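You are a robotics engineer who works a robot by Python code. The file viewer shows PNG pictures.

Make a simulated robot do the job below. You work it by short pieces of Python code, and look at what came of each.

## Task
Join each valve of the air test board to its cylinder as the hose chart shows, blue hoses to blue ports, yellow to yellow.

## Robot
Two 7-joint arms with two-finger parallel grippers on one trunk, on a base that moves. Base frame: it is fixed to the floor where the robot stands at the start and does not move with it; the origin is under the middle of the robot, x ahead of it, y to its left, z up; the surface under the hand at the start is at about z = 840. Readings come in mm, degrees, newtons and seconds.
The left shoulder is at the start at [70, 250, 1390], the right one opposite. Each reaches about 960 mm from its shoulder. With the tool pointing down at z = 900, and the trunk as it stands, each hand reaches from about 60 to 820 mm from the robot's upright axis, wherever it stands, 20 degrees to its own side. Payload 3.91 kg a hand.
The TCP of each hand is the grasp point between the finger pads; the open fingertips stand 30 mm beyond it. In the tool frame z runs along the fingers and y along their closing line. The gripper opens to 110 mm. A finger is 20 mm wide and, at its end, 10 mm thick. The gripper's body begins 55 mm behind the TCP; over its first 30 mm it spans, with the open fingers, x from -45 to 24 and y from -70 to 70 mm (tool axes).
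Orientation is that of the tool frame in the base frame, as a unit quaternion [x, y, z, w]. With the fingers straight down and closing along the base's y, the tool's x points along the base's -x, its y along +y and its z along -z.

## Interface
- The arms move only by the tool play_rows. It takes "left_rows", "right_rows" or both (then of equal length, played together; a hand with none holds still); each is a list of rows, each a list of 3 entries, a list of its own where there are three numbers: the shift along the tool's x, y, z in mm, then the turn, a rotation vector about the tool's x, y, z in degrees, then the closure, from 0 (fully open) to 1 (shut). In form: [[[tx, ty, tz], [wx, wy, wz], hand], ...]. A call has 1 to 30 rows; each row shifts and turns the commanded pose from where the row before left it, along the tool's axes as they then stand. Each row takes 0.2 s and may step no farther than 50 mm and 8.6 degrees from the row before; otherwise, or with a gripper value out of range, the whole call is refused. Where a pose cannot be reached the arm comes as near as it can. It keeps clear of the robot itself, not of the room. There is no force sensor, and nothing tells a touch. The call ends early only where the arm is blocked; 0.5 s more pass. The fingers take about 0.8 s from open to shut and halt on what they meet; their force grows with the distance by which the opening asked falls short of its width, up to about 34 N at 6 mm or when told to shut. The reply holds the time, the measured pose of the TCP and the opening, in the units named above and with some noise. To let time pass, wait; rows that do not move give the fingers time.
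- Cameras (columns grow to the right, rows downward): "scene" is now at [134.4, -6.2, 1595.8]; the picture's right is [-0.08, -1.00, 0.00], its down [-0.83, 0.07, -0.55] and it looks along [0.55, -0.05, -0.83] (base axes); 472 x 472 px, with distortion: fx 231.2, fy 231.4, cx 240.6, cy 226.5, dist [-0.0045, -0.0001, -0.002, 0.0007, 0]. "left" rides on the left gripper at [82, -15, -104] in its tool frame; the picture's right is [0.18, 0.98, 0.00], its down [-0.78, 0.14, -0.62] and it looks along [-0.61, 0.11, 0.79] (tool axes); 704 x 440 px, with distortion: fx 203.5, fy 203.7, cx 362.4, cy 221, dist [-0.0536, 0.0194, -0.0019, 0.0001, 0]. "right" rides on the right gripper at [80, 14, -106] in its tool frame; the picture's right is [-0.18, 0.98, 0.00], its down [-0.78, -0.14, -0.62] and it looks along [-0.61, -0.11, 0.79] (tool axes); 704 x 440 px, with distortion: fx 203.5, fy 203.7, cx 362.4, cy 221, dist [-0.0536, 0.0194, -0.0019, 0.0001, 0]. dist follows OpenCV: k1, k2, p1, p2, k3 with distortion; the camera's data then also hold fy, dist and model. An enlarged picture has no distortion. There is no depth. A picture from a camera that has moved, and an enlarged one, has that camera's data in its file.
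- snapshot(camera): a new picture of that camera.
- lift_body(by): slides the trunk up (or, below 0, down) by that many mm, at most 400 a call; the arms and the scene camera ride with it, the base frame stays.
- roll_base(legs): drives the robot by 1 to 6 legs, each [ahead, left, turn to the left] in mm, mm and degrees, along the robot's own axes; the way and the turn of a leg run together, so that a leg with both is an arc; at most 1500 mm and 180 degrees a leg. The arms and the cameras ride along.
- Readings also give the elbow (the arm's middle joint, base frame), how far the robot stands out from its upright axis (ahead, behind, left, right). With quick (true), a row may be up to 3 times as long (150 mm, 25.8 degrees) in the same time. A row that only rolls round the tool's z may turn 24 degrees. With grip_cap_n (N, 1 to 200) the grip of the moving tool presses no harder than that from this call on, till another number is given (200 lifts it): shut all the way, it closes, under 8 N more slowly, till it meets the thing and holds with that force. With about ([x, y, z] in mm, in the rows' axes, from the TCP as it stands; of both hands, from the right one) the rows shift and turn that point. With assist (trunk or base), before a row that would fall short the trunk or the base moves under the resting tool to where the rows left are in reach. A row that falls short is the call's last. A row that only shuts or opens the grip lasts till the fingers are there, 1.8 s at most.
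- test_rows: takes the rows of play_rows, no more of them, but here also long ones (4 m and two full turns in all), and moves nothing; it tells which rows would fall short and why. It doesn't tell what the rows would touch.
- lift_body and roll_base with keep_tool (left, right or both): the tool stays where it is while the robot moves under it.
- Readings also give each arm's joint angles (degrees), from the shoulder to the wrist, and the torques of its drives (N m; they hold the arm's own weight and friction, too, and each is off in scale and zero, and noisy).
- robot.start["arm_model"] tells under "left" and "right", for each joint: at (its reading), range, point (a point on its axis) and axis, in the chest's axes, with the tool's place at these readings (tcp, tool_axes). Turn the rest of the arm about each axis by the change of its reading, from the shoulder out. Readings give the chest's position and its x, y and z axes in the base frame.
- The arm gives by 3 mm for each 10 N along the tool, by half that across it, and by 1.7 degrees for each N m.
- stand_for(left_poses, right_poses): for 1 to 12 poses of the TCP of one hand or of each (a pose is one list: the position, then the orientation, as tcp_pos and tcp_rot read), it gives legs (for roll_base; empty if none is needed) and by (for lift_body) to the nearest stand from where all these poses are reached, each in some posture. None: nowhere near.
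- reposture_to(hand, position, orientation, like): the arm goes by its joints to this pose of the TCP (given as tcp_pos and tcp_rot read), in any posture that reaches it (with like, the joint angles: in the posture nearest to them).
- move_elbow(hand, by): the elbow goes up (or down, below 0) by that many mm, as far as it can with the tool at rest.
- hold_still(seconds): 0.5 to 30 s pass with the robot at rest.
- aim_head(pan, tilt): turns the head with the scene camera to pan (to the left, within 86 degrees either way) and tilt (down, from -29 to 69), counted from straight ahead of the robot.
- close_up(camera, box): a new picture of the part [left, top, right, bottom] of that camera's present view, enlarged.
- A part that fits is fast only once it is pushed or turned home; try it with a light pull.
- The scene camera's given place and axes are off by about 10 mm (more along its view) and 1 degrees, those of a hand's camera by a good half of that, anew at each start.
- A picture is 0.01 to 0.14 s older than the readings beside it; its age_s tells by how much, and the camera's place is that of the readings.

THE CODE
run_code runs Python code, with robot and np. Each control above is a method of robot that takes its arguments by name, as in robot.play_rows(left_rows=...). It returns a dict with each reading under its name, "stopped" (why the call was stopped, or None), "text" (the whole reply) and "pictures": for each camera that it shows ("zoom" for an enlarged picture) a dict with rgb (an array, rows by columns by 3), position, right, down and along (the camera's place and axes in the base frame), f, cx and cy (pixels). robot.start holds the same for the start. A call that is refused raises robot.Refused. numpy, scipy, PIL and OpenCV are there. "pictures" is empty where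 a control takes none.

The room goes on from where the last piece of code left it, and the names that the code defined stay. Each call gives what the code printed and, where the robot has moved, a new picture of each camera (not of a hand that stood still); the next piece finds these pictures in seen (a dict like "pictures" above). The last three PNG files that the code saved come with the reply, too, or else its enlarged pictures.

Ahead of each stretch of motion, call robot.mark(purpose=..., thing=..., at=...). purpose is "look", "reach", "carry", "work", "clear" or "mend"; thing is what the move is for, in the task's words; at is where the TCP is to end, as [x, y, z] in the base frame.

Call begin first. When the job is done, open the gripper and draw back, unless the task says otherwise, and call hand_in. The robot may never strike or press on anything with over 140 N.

Request:
begin()

```text
The code runs in /workdir/runs/start0.
time_s: 0.0
left_tcp_pos: [576.8, 294.4, 1407.3]
left_tcp_rot: [-0.001, 1.0, 0.0, -0.001]
left_finger_gap: 110.0
left_joint angles: [99.8, 49.0, -72.0, 95.8, -80.3, 114.3, -130.0]
left_joint torques: [14.61, -0.61, 5.98, -0.26, 0.18, 0.31, -0.01]
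left_elbow: [342.9, 539.2, 1443.7]
right_tcp_pos: [441.9, -237.3, 1468.8]
right_tcp_rot: [0.001, 1.0, -0.001, 0.001]
right_finger_gap: 110.3
right_joint angles: [-24.8, 134.2, 53.6, 113.8, -46.7, 89.8, -126.5]
right_joint torques: [12.94, 8.07, 6.33, -7.7, -0.08, 0.21, 0.17]
right_elbow: [203.2, -525.1, 1648.9]
trunk travel left (down, up): [-825.0, 115.0]
robot x, y, heading: [-1.1, 0.4, -0.1]
stands out: [635.0, 290.0, 621.0, 609.0]
chest position: [4.6, -0.1, 1390.6]
chest axes: [[1.0, 0.0, -0.0034], [0.0, 1.0, -0.0001], [0.0034, 0.0001, 1.0]]
head pan, tilt: [-4.7, 56.2]
at 0 s; pictures: scene, right, left
```

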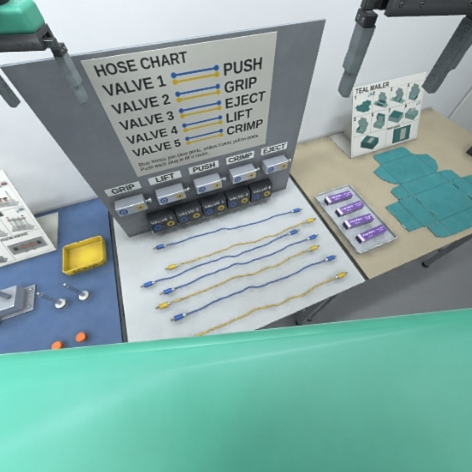

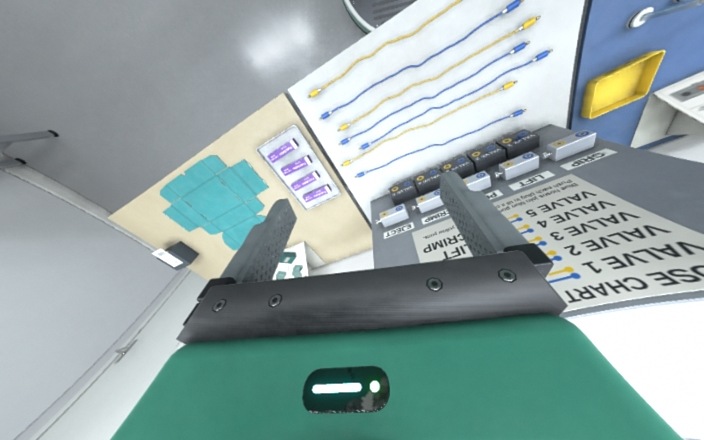

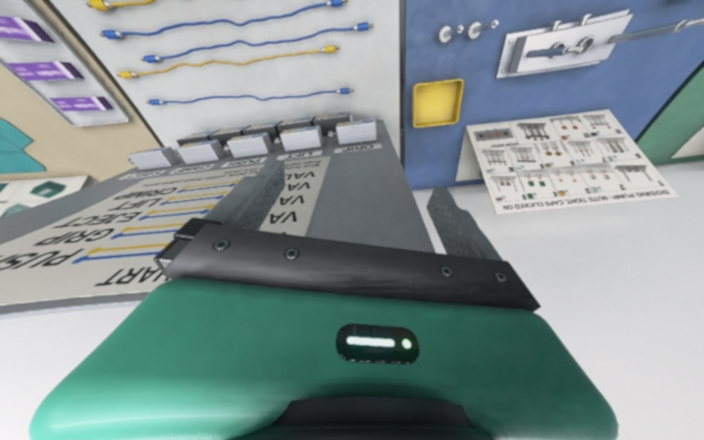

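```python
import json
print(robot.start.keys())
print(robot.start['arm_model'])
for k,p in robot.start['pictures'].items():
    print(k,{a:b for a,b in p.items() if a!='rgb'})
r=robot.close_up(camera='scene',box=[70,20,300,200])
print({a:b for a,b in r['pictures']['zoom'].items() if a!='rgb'}, r['pictures']['zoom']['rgb'].shape)
r=robot.close_up(camera='scene',box=[100,140,300,250])
r=robot.close_up(camera='scene',box=[120,180,370,350])
```

```text
dict_keys(['stopped', 'text', 'time_s', 'left_tcp_pos', 'left_tcp_rot', 'left_finger_gap', 'left_joint angles', 'left_joint torques', 'left_elbow', 'right_tcp_pos', 'right_tcp_rot', 'right_finger_gap', 'right_joint angles', 'right_joint torques', 'right_elbow', 'trunk travel left (down, up)', 'robot x, y, heading', 'stands out', 'chest position', 'chest axes', 'head pan, tilt', 'pictures', 'arm_model'])
{'left': {'at': [99.82, 49.01, -71.97, 95.81, -80.32, 114.35, -130.0], 'range': [[-66.0, 170.0], [-23.0, 147.0], [-147.0, 147.0], [2.0, 144.0], [-164.0, 164.0], [-115.0, 115.0], [-172.0, 172.0]], 'point': [[65.3, 174.2, 0.6], [65.3, 249.8, 0.6], [142.8, 340.4, 14.3], [336.7, 539.3, 54.9], [420.0, 470.5, 107.2], [567.0, 295.2, 211.8], [567.4, 295.1, 156.8]], 'axis': [[0.0, -1.0, -0.0001], [-0.1739, -0.0001, 0.9848], [-0.6459, -0.7549, -0.1142], [0.3954, -0.2028, -0.8958], [-0.5843, 0.6969, -0.4157], [0.7651, 0.644, 0.0043], [-0.0057, 0.0002, 1.0]], 'slides': [False, False, False, False, False, False, False], 'tcp': [568.1, 295.1, 21.8], 'tool_axes': [[-1.0, -0.0015, -0.0057], [-0.0015, 1.0, -0.0002], [0.0057, -0.0002, -1.0]]}, 'right': {'at': [-24.83, 134.16, 53.64, 113.75, -46.66, 89.77, -126.54], 'range': [[-66.0, 170.0], [-23.0, 147.0], [-147.0, 147.0], [2.0, 144.0], [-164.0, 164.0], [-115.0, 115.0], [-172.0, 172.0]], 'point':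 [[65.3, -174.6, 0.5], [65.3, -250.2, 0.5], [100.1, -336.3, 76.5], [197.0, -526.0, 259.4], [279.3, -439.6, 273.1], [429.4, -237.7, 273.0], [429.8, -237.7, 218.0]], 'axis': [[0.0, -1.0, -0.0001], [-0.909, -0.0001, 0.4168], [0.2904, -0.7174, 0.6332], [-0.5548, 0.4129, 0.7223], [0.5967, 0.8025, -0.0005], [-0.8024, 0.5967, -0.0073], [0.008, -0.0015, -1.0]], 'slides': [False, False, False, False, False, False, False], 'tcp': [430.9, -237.9, 83.0], 'tool_axes': [[-1.0, 0.0016, -0.008], [0.0016, 1.0, -0.0015], [0.008, -0.0015, -1.0]]}}
scene {'position': array([ 134.4,   -6.2, 1595.8]), 'right': array([-8.150e-02, -9.967e-01,  4.000e-04]), 'down': array([-0.8303,  0.0677, -0.5532]), 'along': array([ 0.5513, -0.0455, -0.8331]), 'f': 231.2, 'cx': 240.6, 'cy': 226.5, 'fy': 231.4, 'dist': array([-0.0045, -0.0001, -0.002 ,  0.0007,  0.    ]), 'model': 'radial', 'age_s': 0.042}
right {'position': array([ 361. , -221.6, 1575.2]), 'right': array([ 0.1796,  0.9837, -0.0014]), 'down': array([ 0.7748, -0.1406,  0.6164]), 'along': array([ 0.6061, -0.1118, -0.7874]), 'f': 203.5, 'cx': 362.4, 'cy': 221.0, 'fy': 203.7, 'dist': array([-0.0536,  0.0194, -0.0019,  0.0001,  0.    ]), 'model': 'radial', 'age_s': 0.022}
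left {'position': array([ 495.4,  280.1, 1511. ]), 'right': array([-1.800e-01,  9.836e-01, -5.000e-04]), 'down': array([0.775 , 0.1421, 0.6157]), 'along': array([ 0.6057,  0.1105, -0.7879]), 'f': 203.5, 'cx': 362.4, 'cy': 221.0, 'fy': 203.7, 'dist': array([-0.0536,  0.0194, -0.0019,  0.0001,  0.    ]), 'model': 'radial', 'age_s': 0.025}
{'position': array([ 134.4,   -6.2, 1595.8]), 'right': array([-8.150e-02, -9.967e-01,  4.000e-04]), 'down': array([-0.8303,  0.0677, -0.5532]), 'along': array([ 0.5513, -0.0455, -0.8331]), 'f': 472.8, 'cx': 350.6, 'cy': 473.9, 'age_s': 0.042} (472, 472, 3)
at 0 s; pictures: 002_zoom.png, 003_zoom.png, 004_zoom.png
```

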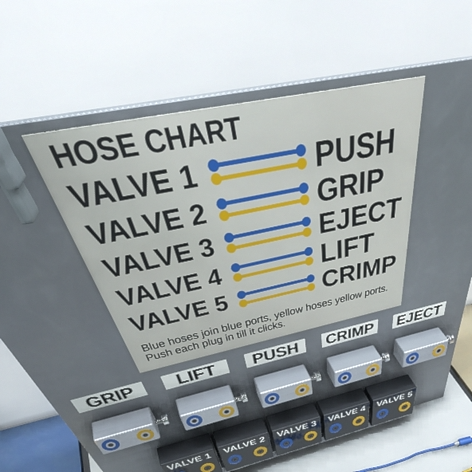

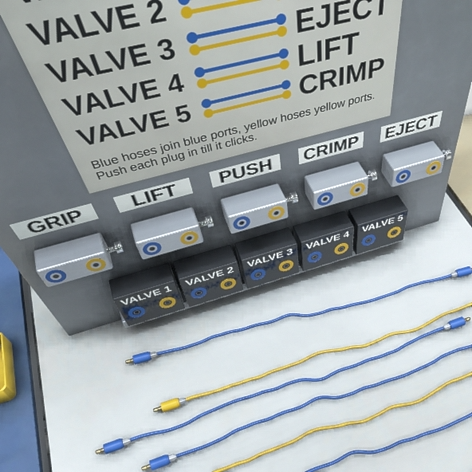

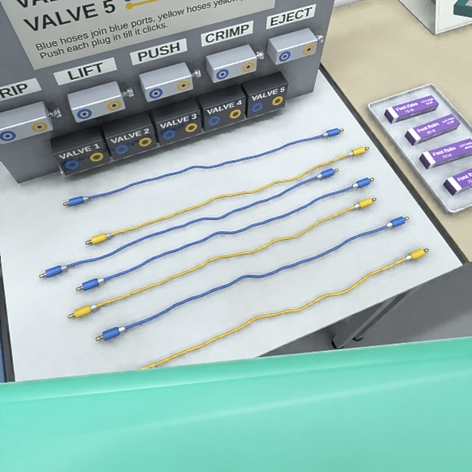

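```python
r=robot.close_up(camera='right',box=[280,0,600,230])
r=robot.close_up(camera='left',box=[80,0,420,180])
r=robot.close_up(camera='right',box=[360,100,620,240])
```

```text
at 0 s; pictures: 005_zoom.png, 006_zoom.png, 007_zoom.png
```

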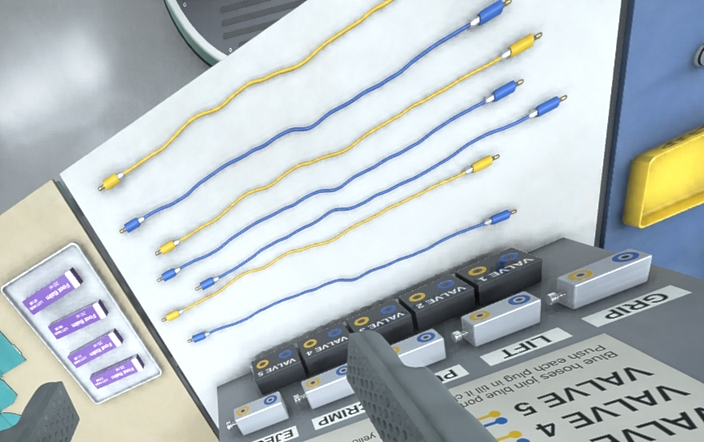

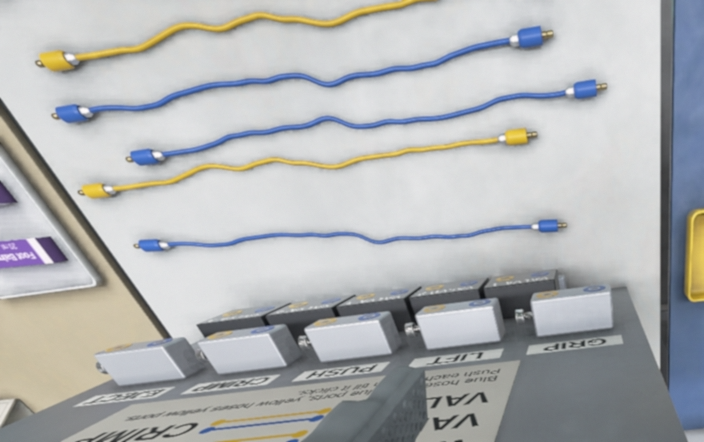

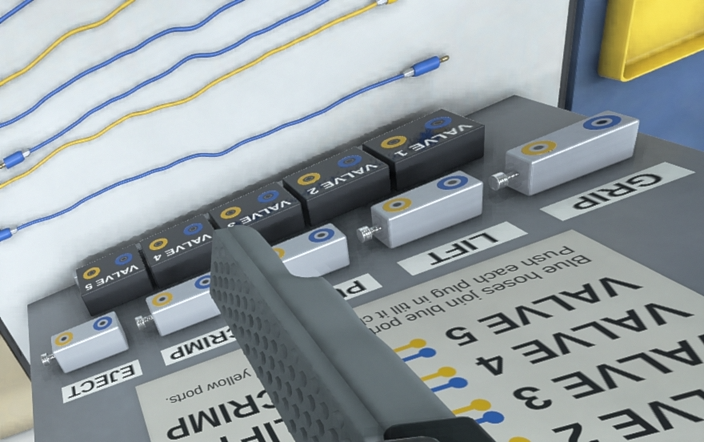

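```python
r=robot.close_up(camera='scene',box=[160,55,250,145])
r=robot.close_up(camera='scene',box=[105,170,205,240])
r=robot.close_up(camera='scene',box=[195,140,295,215])
```

```text
at 0 s; pictures: 008_zoom.png, 009_zoom.png, 010_zoom.png
```

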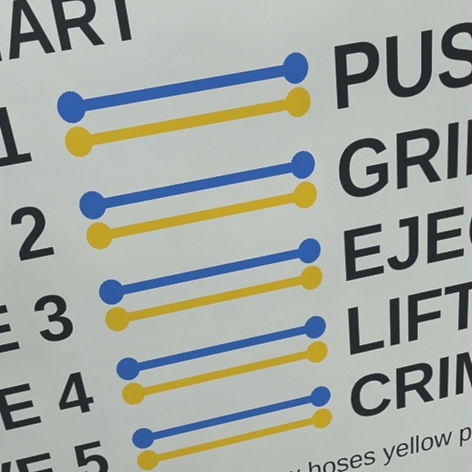

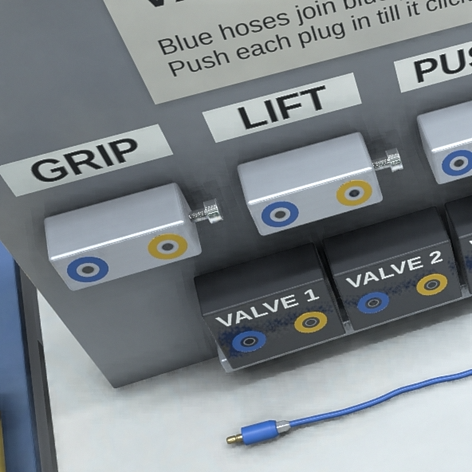

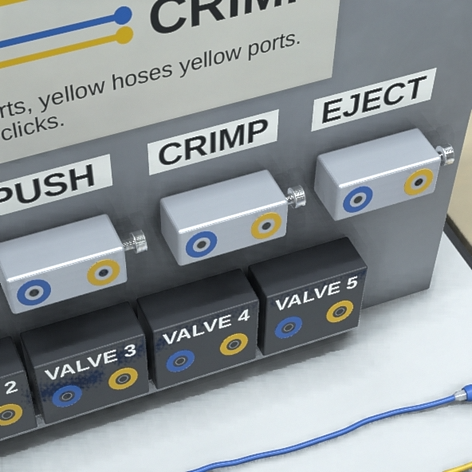

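```python
import cv2
from PIL import Image
from scipy.spatial.transform import Rotation as R
def camK(p):
    return np.array([[p['f'],0,p['cx']],[0,p.get('fy',p['f']),p['cy']],[0,0,1.]])
def camR(p):
    return np.array([p['right'],p['down'],p['along']],float)
def camD(p):
    d=p.get('dist',None)
    return np.zeros(5) if d is None else np.array(d,float)
def proj(p,X):
    X=np.atleast_2d(np.array(X,float))
    Xc=(X-p['position'])@camR(p).T
    x=Xc[:,0]/Xc[:,2];y=Xc[:,1]/Xc[:,2]
    k1,k2,p1,p2,k3=camD(p)
    r2=x*x+y*y
    s=1+k1*r2+k2*r2*r2+k3*r2**3
    xd=x*s+2*p1*x*y+p2*(r2+2*x*x); yd=y*s+p1*(r2+2*y*y)+2*p2*x*y
    K=camK(p)
    uv=np.stack([K[0,0]*xd+K[0,2],K[1,1]*yd+K[1,2]],1)
    uv[Xc[:,2]<=0]=-1e4
    return uv
def ray(p,uv):
    uv=np.array(uv,float).reshape(-1,1,2)
    n=cv2.undistortPointsIter(uv,camK(p),camD(p),None,None,(cv2.TERM_CRITERIA_COUNT|cv2.TERM_CRITERIA_EPS,50,1e-9)).reshape(-1,2)
    d=np.c_[n,np.ones(len(n))]@camR(p)
    return d/np.linalg.norm(d,axis=1,keepdims=True)
def onz(p,uv,z):
    d=ray(p,uv); t=(z-p['position'][2])/d[:,2]
    return p['position']+d*t[:,None]
def ortho(p,z,x0,x1,y0,y1,res):
    xs=np.arange(x1,x0,-res); ys=np.arange(y1,y0,-res)
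    X,Y=np.meshgrid(xs,ys,indexing='ij')
    uv=proj(p,np.stack([X.ravel(),Y.ravel(),np.full(X.size,z)],1)).astype(np.float32)
    return cv2.remap(p['rgb'],uv[:,0].reshape(X.shape),uv[:,1].reshape(X.shape),cv2.INTER_CUBIC)
P0=robot.start['pictures']
ims=[ortho(P0[k],842,0,1100,-600,700,2.5) for k in ['scene','right','left']]
Image.fromarray(np.hstack(ims)).save('o.png')
```

```text
at 0 s; pictures: o.png
```

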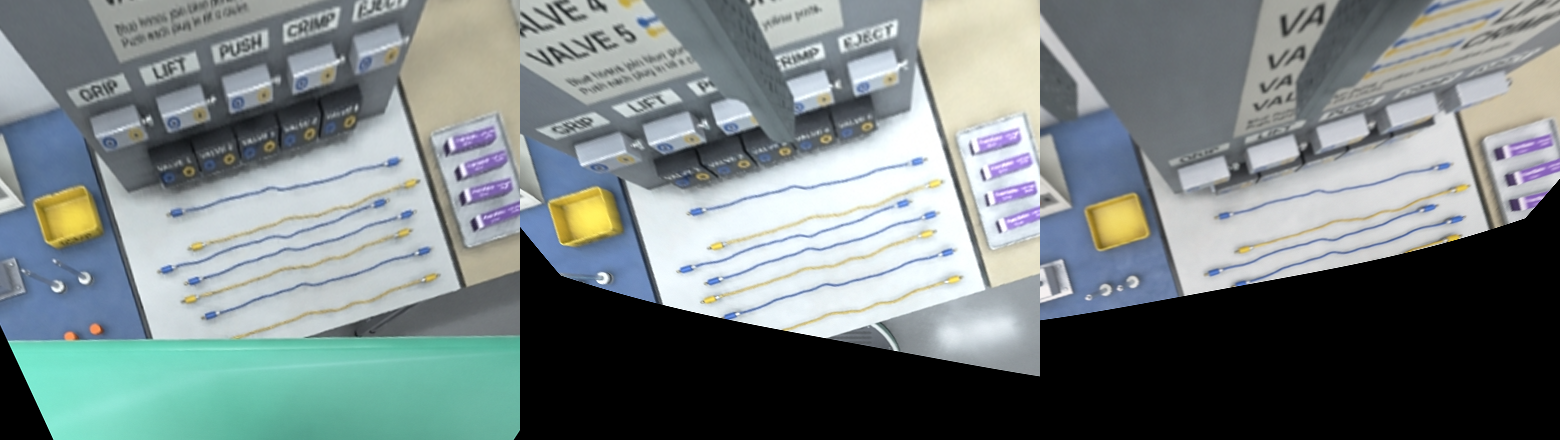

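```python
robot.mark(purpose='look',thing='hoses',at=[577,294,1407])
r=robot.aim_head(pan=45,tilt=50)
print(r['text'])
r=robot.snapshot(camera='scene'); A=r['pictures']['scene']
Image.fromarray(A['rgb']).resize((944,944),Image.LANCZOS).save('a.png')
```

```text
time_s: 1.6
left_tcp_pos: [576.8, 294.3, 1407.5]
left_tcp_rot: [-0.001, 1.0, 0.0, -0.001]
left_finger_gap: 110.0
left_joint angles: [99.8, 49.0, -72.0, 95.8, -80.3, 114.4, -130.0]
left_joint torques: [15.73, -0.5, 5.95, -0.92, 0.24, 0.33, -0.02]
left_elbow: [342.9, 539.2, 1443.7]
right_tcp_pos: [442.2, -237.2, 1468.8]
right_tcp_rot: [0.001, 1.0, -0.001, 0.0]
right_finger_gap: 110.3
right_joint angles: [-24.9, 134.2, 53.6, 113.7, -46.6, 89.8, -126.6]
right_joint torques: [12.92, 8.29, 6.01, -7.65, -0.1, 0.26, 0.19]
right_elbow: [204.4, -525.0, 1648.3]
trunk travel left (down, up): [-825.0, 115.0]
robot x, y, heading: [-1.1, 0.4, -0.1]
stands out: [635.0, 290.0, 621.0, 609.0]
chest position: [4.7, -0.1, 1390.6]
chest axes: [[1.0, 0.0, -0.0034], [0.0, 1.0, -0.0002], [0.0034, 0.0002, 1.0]]
head pan, tilt: [44.9, 50.0]
at 2 s; pictures: scene, a.png
```

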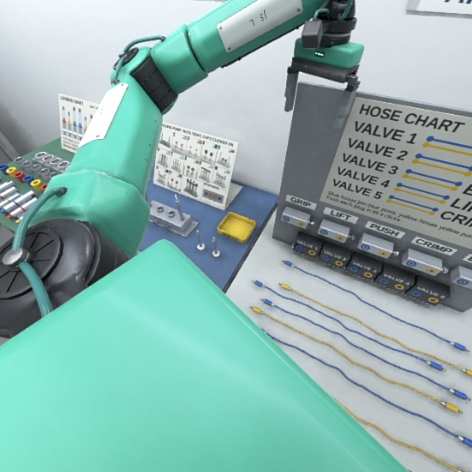

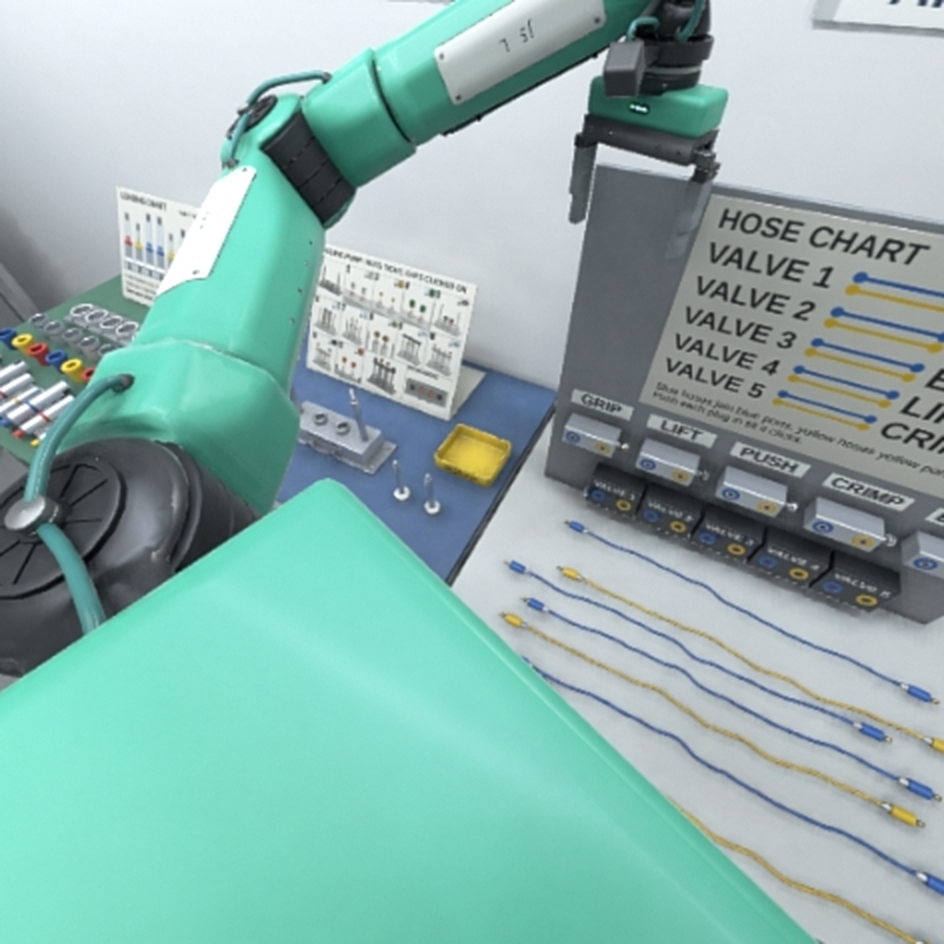

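```python
r=robot.aim_head(pan=10,tilt=15)
r=robot.snapshot(camera='scene'); B=r['pictures']['scene']
Image.fromarray(B['rgb']).resize((944,944),Image.LANCZOS).save('a.png')
r=robot.aim_head(pan=-60,tilt=40)
r=robot.snapshot(camera='scene'); C=r['pictures']['scene']
Image.fromarray(C['rgb']).resize((944,944),Image.LANCZOS).save('b.png')
```

```text
at 5 s; pictures: scene, a.png, b.png
```

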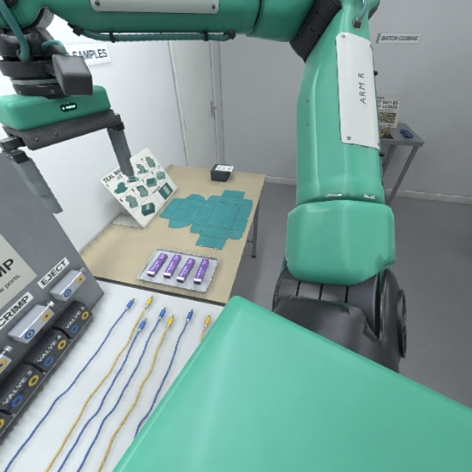

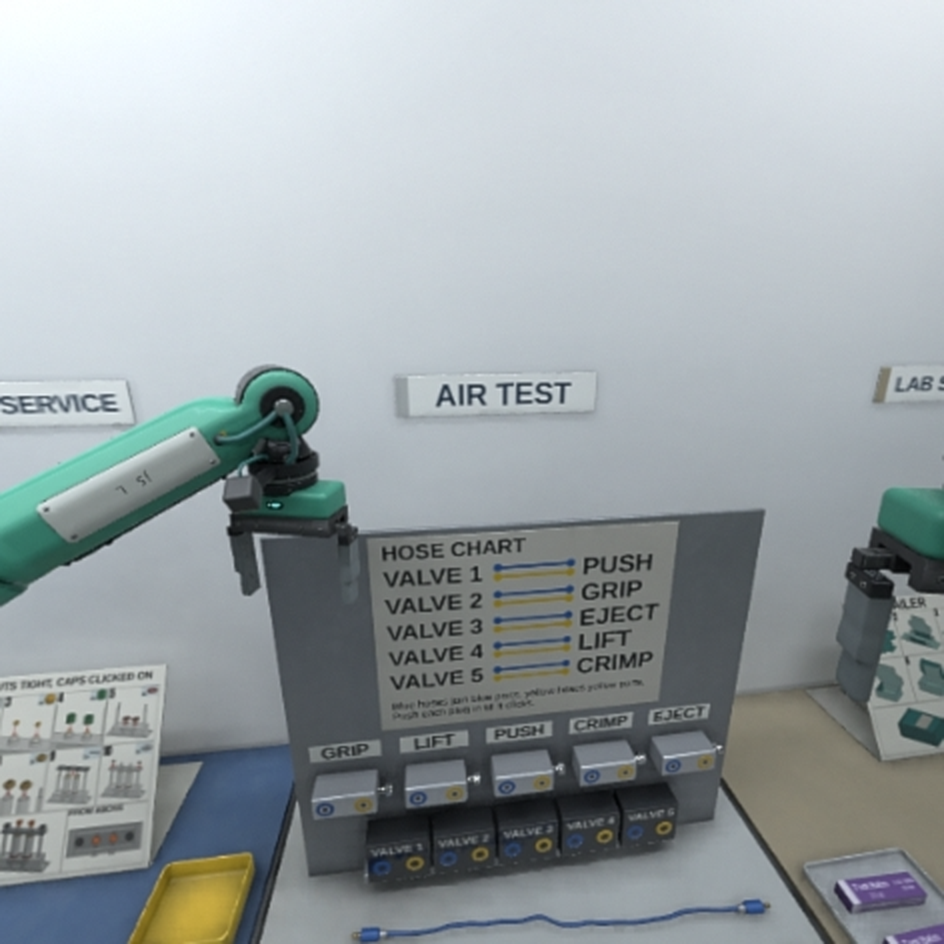

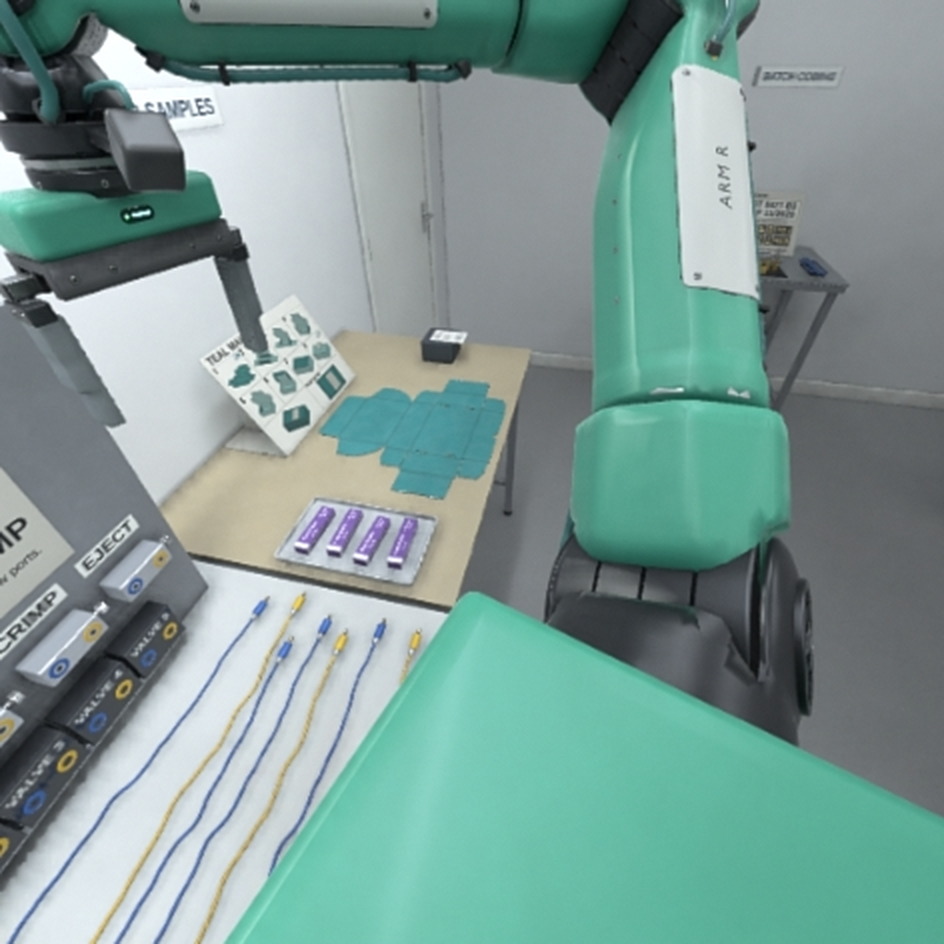

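```python
r=robot.close_up(camera='scene',box=[200,150,250,190])
r=robot.close_up(camera='scene',box=[360,80,440,160])
r=robot.close_up(camera='scene',box=[240,150,472,330])
```

```text
at 5 s; pictures: 019_zoom.png, 020_zoom.png, 021_zoom.png
```

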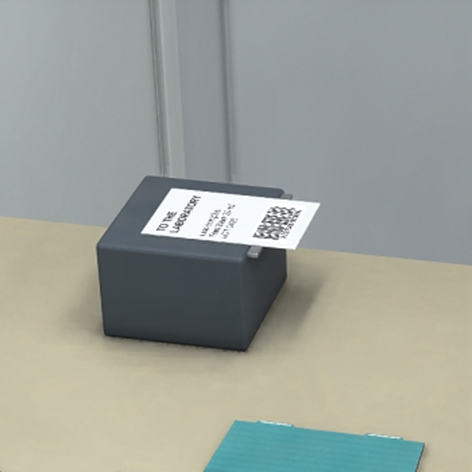

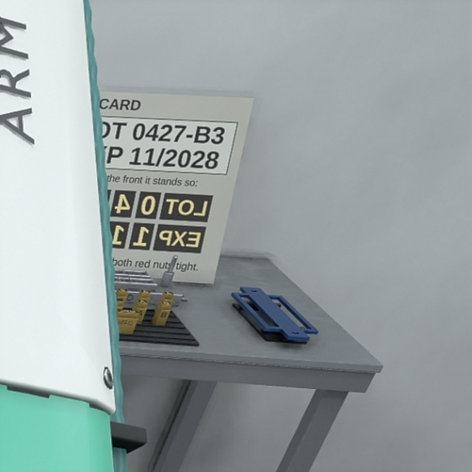

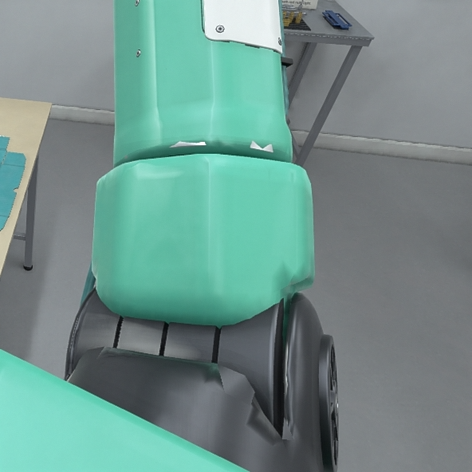

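```python
import os,glob
print(sorted(os.listdir('.')))
for f in sorted(glob.glob('0*.png'))[:12]:
    im=Image.open(f); print(f,im.size,im.info)
import time
```

```text
['.link', '.mark', '.new', '.shown', 'a.png', 'b.png', 'now.json', 'o.png', 'pics', 'printed.txt']
at 5 s; pictures: none, as the robot has not moved
```

```python
for f in sorted(glob.glob('pics/*')):
    im=Image.open(f); print(f,im.size,str(im.info)[:400])
```

```text
Traceback (most recent call last):
  File "code9", line 3, in <module>
    im=Image.open(f); print(f,im.size,str(im.info)[:400])
PIL.UnidentifiedImageError: cannot identify image file 'pics/000_left.json'
at 5 s; pictures: none, as the robot has not moved
```

```python
print(sorted(os.listdir('pics')))
print(open('pics/009_zoom.json').read())
```

```text
['000_left.json', '000_left.png', '000_right.json', '000_right.png', '000_scene.json', '000_scene.png', '001_left.json', '001_left.png', '001_right.json', '001_right.png', '001_scene.json', '001_scene.png', '002_zoom.json', '002_zoom.png', '003_zoom.json', '003_zoom.png', '004_zoom.json', '004_zoom.png', '005_zoom.json', '005_zoom.png', '006_zoom.json', '006_zoom.png', '007_zoom.json', '007_zoom.png', '008_zoom.json', '008_zoom.png', '009_zoom.json', '009_zoom.png', '010_zoom.json', '010_zoom.png', '012_scene.json', '012_scene.png', '013_left.json', '013_left.png', '013_right.json', '013_right.png', '013_scene.json', '013_scene.png', '015_scene.json', '015_scene.png', '017_scene.json', '017_scene.png', '018_left.json', '018_left.png', '018_right.json', '018_right.png', '018_scene.json', '018_scene.png', '019_zoom.json', '019_zoom.png', '020_zoom.json', '020_zoom.png', '021_zoom.json', '021_zoom.png']
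{"position": [134.4, -6.2, 1595.8], "right": [-0.0815, -0.9967, 0.0004], "down": [-0.8303, 0.0677, -0.5532], "along": [0.5513, -0.0455, -0.8331], "f": 1086.7, "cx": 639.3, "cy": 336.3, "age_s": 0.042}
at 5 s; pictures: none, as the robot has not moved
```

```python
def load(n):
    p=json.load(open(f'pics/{n}.json')); 
    for k in ['position','right','down','along']: p[k]=np.array(p[k])
    p['rgb']=np.array(Image.open(f'pics/{n}.png').convert('RGB')); return p
def tri(obs):
    A=np.zeros((3,3));b=np.zeros(3);L=[]
    for p,uv in obs:
        d=ray(p,uv)[0];M=np.eye(3)-np.outer(d,d);A+=M;b+=M@p['position'];L.append((M,p['position']))
    X=np.linalg.solve(A,b)
    return X,max(np.linalg.norm(M@(X-o)) for M,o in L)
np.set_printoptions(precision=1,suppress=True,linewidth=150)
z9,z10,z7=load('009_zoom'),load('010_zoom'),load('007_zoom')
S={'GRIPb':(z9,(87,269)),'GRIPy':(z9,(167,246)),'LIFTb':(z9,(280,214)),'LIFTy':(z9,(354,193)),'V1b':(z9,(249,342)),'V1y':(z9,(310,322)),'V2b':(z9,(373,302)),'V2y':(z9,(432,285)),
'PUSHb':(z10,(33,293)),'PUSHy':(z10,(103,272)),'CRIMPb':(z10,(201,244)),'CRIMPy':(z10,(266,226)),'EJECTb':(z10,(358,199)),'EJECTy':(z10,(418,182)),'V3b':(z10,(67,396)),'V3y':(z10,(123,378)),'V4b':(z10,(180,361)),'V4y':(z10,(234,344)),'V5b':(z10,(288,327)),'V5y':(z10,(339,311))}
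Rr={'GRIPb':(602,121),'GRIPy':(540,147),'LIFTb':(452,182),'LIFTy':(397,205),'PUSHb':(321,235),'V1b':(439,123),'V1y':(393,142),'V2b':(349,160),'V2y':(309,178),'V3b':(269,196),'V3y':(231,213),'V4b':(192,230),'V4y':(158,245),'V5b':(124,259),'V5y':(92,273),'EJECTb':(103,323),'EJECTy':(64,339),'CRIMPy':(166,297)}
T0={}
for k in Rr:
    X,e=tri([S[k],(z7,Rr[k])]);T0[k]=X;print(k,X,round(e,1))
z4,z5,z6=load('004_zoom'),load('005_zoom'),load('006_zoom')
PL=[((75,201),(501,217)),((99,238),(484,163)),((53,271),(548,106)),((89,284),(507,91)),((86,312),(523,44)),((111,333),(490,12))]
PR=[((333,132),(198,338)),((358,151),(172,316)),((327,173),(207,284)),((363,182),(169,275)),((365,202),(166,247)),((398,222),(130,225)),((416,254),(110,182))]
for a,b in PL+PR:
    X,e=tri([(z4,a),(z5,b)]);print(X,round(e,1),onz(z4,a,847)[0])
```

```text
GRIPb [ 601.8  325.5 1019.9] 2.8
GRIPy [ 617.5  275.8 1020.1] 3.2
LIFTb [ 642.3  203.5 1016.4] 2.8
LIFTy [ 659.8  154.4 1014.1] 3.0
PUSHb [ 684.8   81.9 1010.2] 2.4
V1b [625.4 261.2 888.7] 3.7
V1y [641.7 215.4 885.3] 2.4
V2b [655.1 165.7 887.1] 1.6
V2y [670.4 119.9 885.2] 2.3
V3b [686.1  71.6 884.9] 2.4
V3y [703.6  25.2 881.3] 2.1
V4b [724.3 -23.6 872.8] 1.6
V4y [739.1 -71.1 873. ] 1.6
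V5b [ 753.2 -119.9  873.6] 1.0
V5y [ 769.9 -167.5  870.9] 0.7
EJECTb [ 770.3 -169.8 1001.2] 1.1
EJECTy [ 792.2 -222.6  994.7] 0.7
CRIMPy [ 735.4  -92.5 1013.3] 2.2
[573.1 263.9 836.3] 2.7 [564.4 258.1 847. ]
[483.1 206.3 849.4] 2.7 [482. 205. 847.]
[427.3 283.4 845.1] 1.9 [424.9 281.2 847. ]
[398.  217.1 847.2] 2.4 [396.1 215.3 847. ]
[348.9 216.1 856.8] 4.3 [348.2 215.8 847. ]
[311.1 171.8 848.2] 0.7 [310.8 171.6 847. ]
[ 717.1 -295.3  810.2] 1.3 [ 690.9 -281.1  847. ]
[ 657.9 -338.6  813. ] 2.3 [ 636.9 -322.7  847. ]
[ 602.6 -255.4  821.4] 1.4 [ 588.2 -246.3  847. ]
[ 571.3 -323.7  826.6] 2.0 [ 561.2 -314.   847. ]
[ 521.8 -315.6  830.7] 3.8 [ 516.1 -306.3  847. ]
[ 475.7 -370.6  826. ] 3.9 [ 468.8 -357.8  847. ]
[ 407.1 -383.3  829.7] 4.3 [ 403.6 -371.3  847. ]
at 5 s; pictures: none, as the robot has not moved
```

```python
robot.mark(purpose='look',thing='missing hoses',at=[577,294,1407])
r=robot.aim_head(pan=-86,tilt=22)
r=robot.snapshot(camera='scene'); C=r['pictures']['scene']
Image.fromarray(C['rgb']).resize((944,944),Image.LANCZOS).save('a.png')
r=robot.aim_head(pan=86,tilt=22)
r=robot.snapshot(camera='scene'); D=r['pictures']['scene']
Image.fromarray(D['rgb']).resize((944,944),Image.LANCZOS).save('b.png')
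```

```text
at 9 s; pictures: scene, a.png, b.png
```

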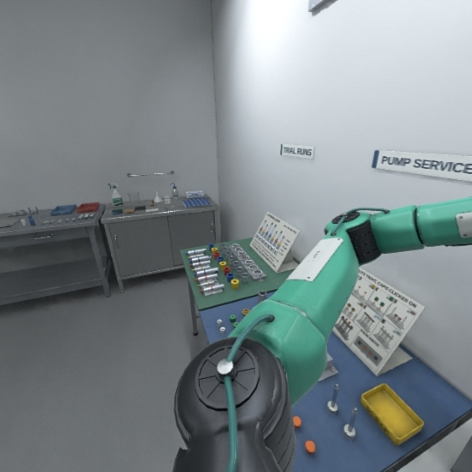

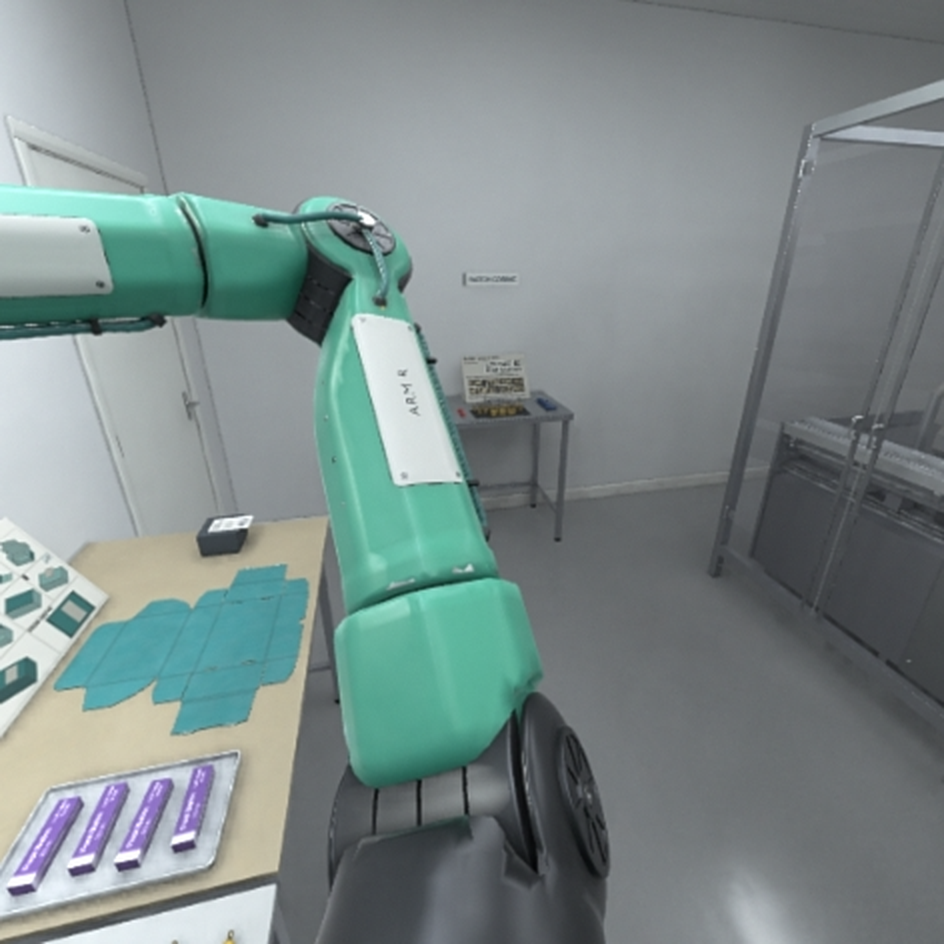

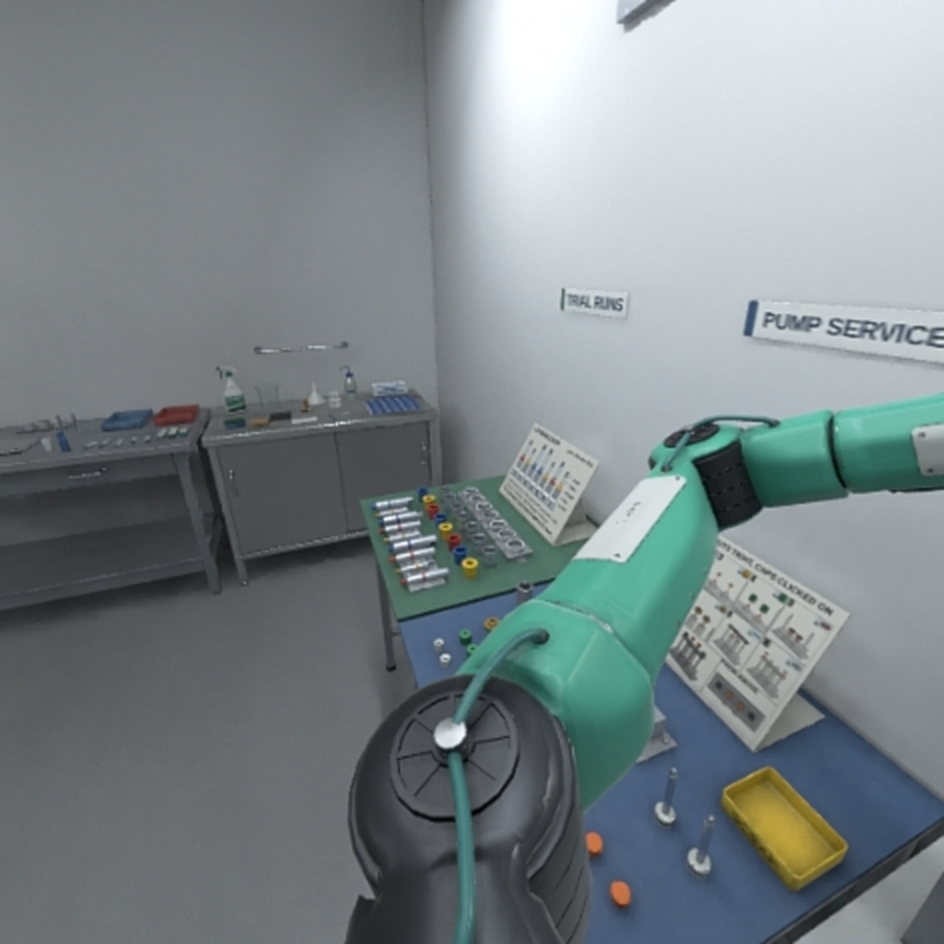

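```python
r=robot.close_up(camera='scene',box=[0,170,110,280])
r=robot.close_up(camera='scene',box=[100,160,225,260])
r=robot.close_up(camera='scene',box=[175,220,300,345])
```

```text
at 9 s; pictures: 027_zoom.png, 028_zoom.png, 029_zoom.png
```

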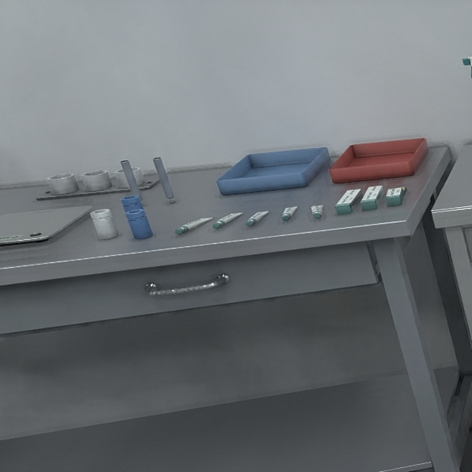

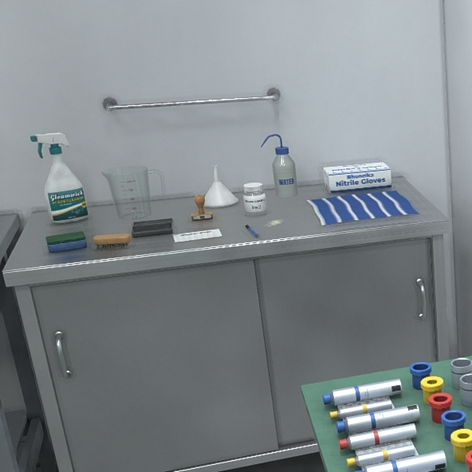

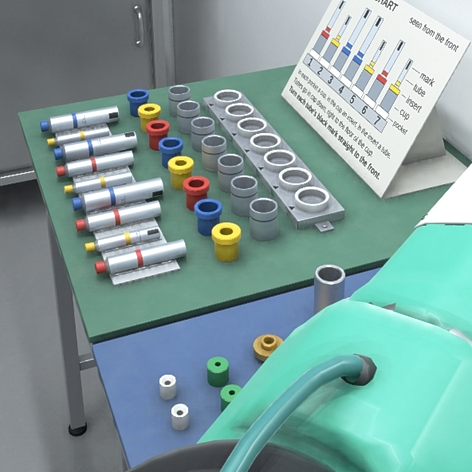

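```python
def leg_to(cur,tgt):
    x,y,h=cur; X,Y,H=tgt
    ph=np.radians(H-h); d=np.array([X-x,Y-y])
    a=np.radians(h)+ph/2
    l=np.array([[np.cos(a),np.sin(a)],[-np.sin(a),np.cos(a)]])@d/np.sinc(ph/2/np.pi)
    return [float(l[0]),float(l[1]),float(H-h)]
n0=np.array([np.cos(np.radians(18)),np.sin(np.radians(18))])
pos=np.array([690,50])-1030*n0
robot.mark(purpose='look',thing='missing hoses',at=[168,190,1407])
r=robot.aim_head(pan=0,tilt=50)
r=robot.roll_base(legs=[leg_to(r['robot x, y, heading'],[*pos,18])])
print(r['text'])
r=robot.snapshot(camera='scene'); E=r['pictures']['scene']
Image.fromarray(E['rgb']).resize((944,944),Image.LANCZOS).save('a.png')
```

```text
time_s: 14.2
left_tcp_pos: [169.2, 190.3, 1407.2]
left_tcp_rot: [-0.158, 0.987, 0.0, -0.002]
left_finger_gap: 110.0
left_joint angles: [99.8, 48.9, -72.0, 95.7, -80.3, 114.4, -130.1]
left_joint torques: [15.6, -0.51, 6.26, -0.67, 0.2, 0.36, -0.24]
left_elbow: [-131.3, 347.6, 1444.5]
right_tcp_pos: [205.8, -358.5, 1469.2]
right_tcp_rot: [-0.157, 0.988, -0.001, 0.0]
right_finger_gap: 110.3
right_joint angles: [-24.9, 134.2, 53.6, 113.6, -46.7, 89.8, -126.6]
right_joint torques: [12.9, 8.69, 5.5, -8.34, -0.18, 0.19, 0.07]
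right_elbow: [68.8, -708.3, 1650.5]
trunk travel left (down, up): [-825.0, 115.0]
robot x, y, heading: [-287.6, -269.1, 18.2]
stands out: [636.0, 290.0, 621.0, 609.0]
chest position: [-282.8, -270.0, 1390.6]
chest axes: [[0.95, 0.3122, -0.0034], [-0.3122, 0.95, 0.0], [0.0032, 0.0011, 1.0]]
head pan, tilt: [-0.1, 50.1]
at 14 s; pictures: scene, right, left, a.png
```

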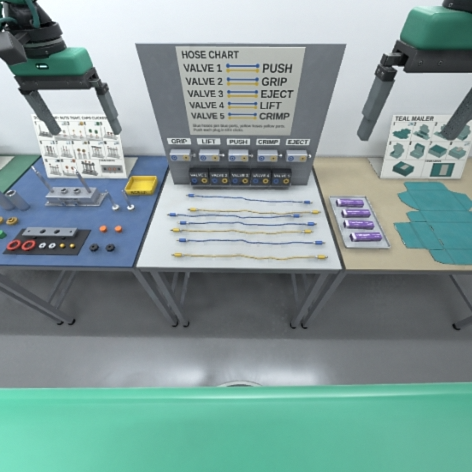

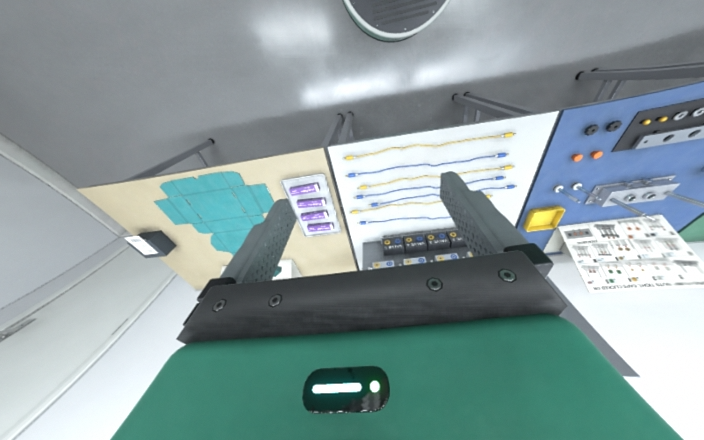

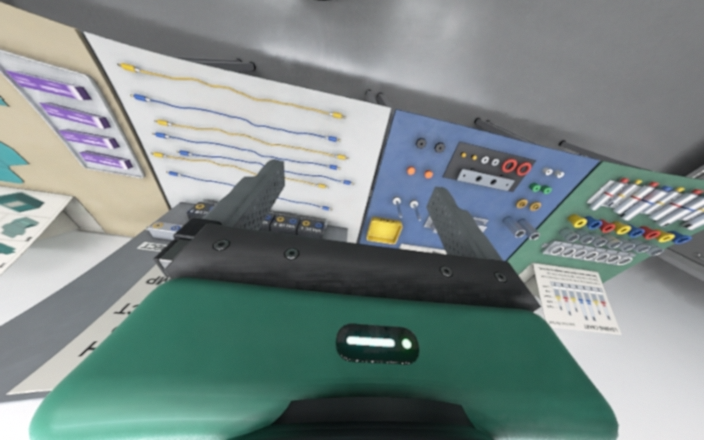

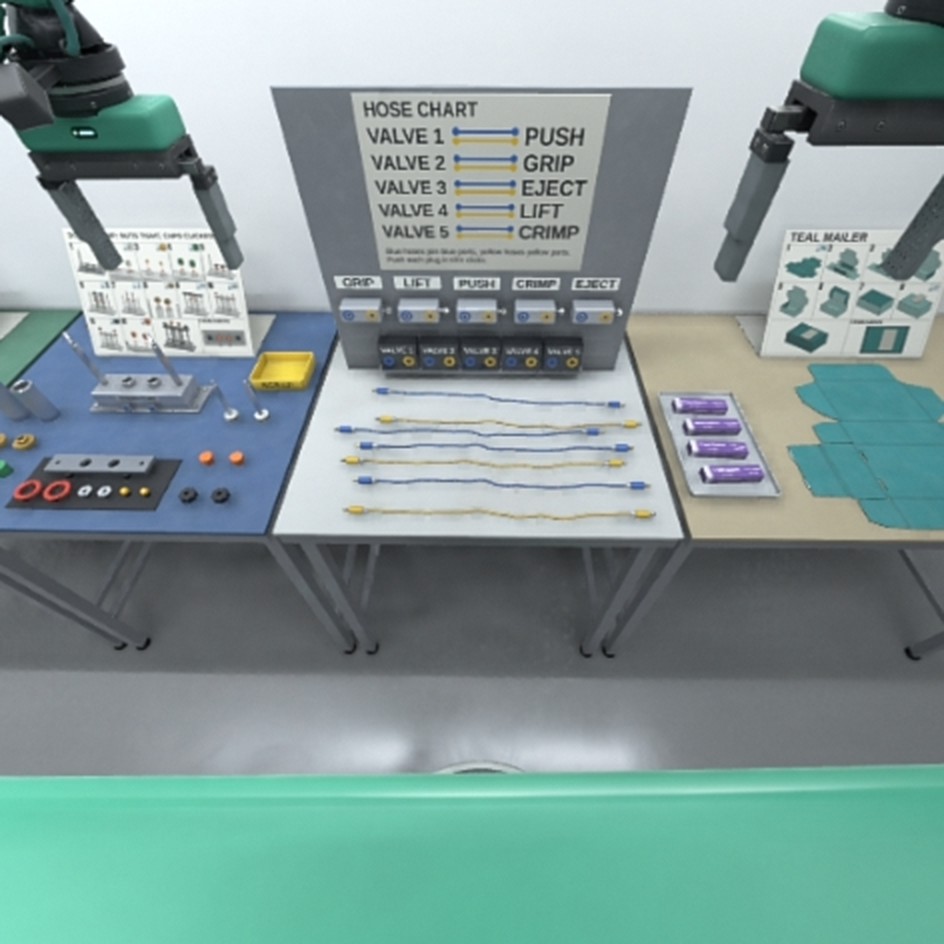

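```python
def mosaic(cam,box,zoom=4.0,tile=None):
    """undistorted enlarged view of box, stitched from close-ups"""
    l,t,rr,b=box
    W,H=(472,472) if cam=='scene' else (704,440)
    tw,th=W/zoom,H/zoom
    nx=max(1,int(np.ceil((rr-l)/(tw*0.88)))) if rr-l>tw else 1
    ny=max(1,int(np.ceil((b-t)/(th*0.88)))) if b-t>th else 1
    xs=np.linspace(l,rr-tw,nx) if nx>1 else [np.clip((l+rr-tw)/2,0,W-tw)]
    ys=np.linspace(t,b-th,ny) if ny>1 else [np.clip((t+b-th)/2,0,H-th)]
    tiles=[]
    for y in ys:
        for x in xs:
            tiles.append(robot.close_up(camera=cam,box=[float(x),float(y),float(x+tw),float(y+th)])['pictures']['zoom'])
    f=float(np.mean([q['f'] for q in tiles]))
    ex=np.array([[-q['cx']/q['f'],-q['cy']/q['f'],(q['rgb'].shape[1]-1-q['cx'])/q['f'],(q['rgb'].shape[0]-1-q['cy'])/q['f']] for q in tiles])
    x0,y0=ex[:,0].min(),ex[:,1].min();x1,y1=ex[:,2].max(),ex[:,3].max()
    w,h=int((x1-x0)*f)+1,int((y1-y0)*f)+1
    acc=np.zeros((h,w,3),np.float32);ws=np.zeros((h,w),np.float32)
    for q in tiles:
        s=f/q['f'];M=np.array([[s,0,-x0*f-s*q['cx']],[0,s,-y0*f-s*q['cy']]])
        hh,ww=q['rgb'].shape[:2]
        wt=np.minimum.outer(np.minimum(np.arange(hh),np.arange(hh)[::-1]),np.minimum(np.arange(ww),np.arange(ww)[::-1])).astype(np.float32)+.01
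        wt=cv2.warpAffine(wt,M,(w,h))
        acc+=cv2.warpAffine(q['rgb'],M,(w,h),flags=cv2.INTER_CUBIC,borderMode=cv2.BORDER_REPLICATE)*wt[...,None];ws+=wt
    p={k:np.array(tiles[0][k]) for k in ['position','right','down','along']}
    p.update(f=f,cx=-x0*f,cy=-y0*f,rgb=(acc/np.maximum(ws,1e-6)[...,None]).clip(0,255).astype(np.uint8),cam=cam)
    return p
def save(p,n='a.png',s=1):
    im=Image.fromarray(p['rgb'] if isinstance(p,dict) else p)
    if s!=1: im=im.resize((int(im.width*s),int(im.height*s)),Image.LANCZOS)
    im.save(n)
stE=r
ME=mosaic('scene',[130,130,350,275],6);save(ME,'a.png')
MEr=mosaic('right',[325,110,565,275],5);save(MEr,'b.png')
MEl=mosaic('left',[85,30,395,245],4);save(MEl,'c.png')
print(ME['rgb'].shape,MEr['rgb'].shape,MEl['rgb'].shape, list(r.keys()))
```

```text
(869, 1320, 3) (834, 1201, 3) (858, 1233, 3) ['stopped', 'text', 'taken', 'pictures']
at 14 s; pictures: a.png, b.png, c.png
```

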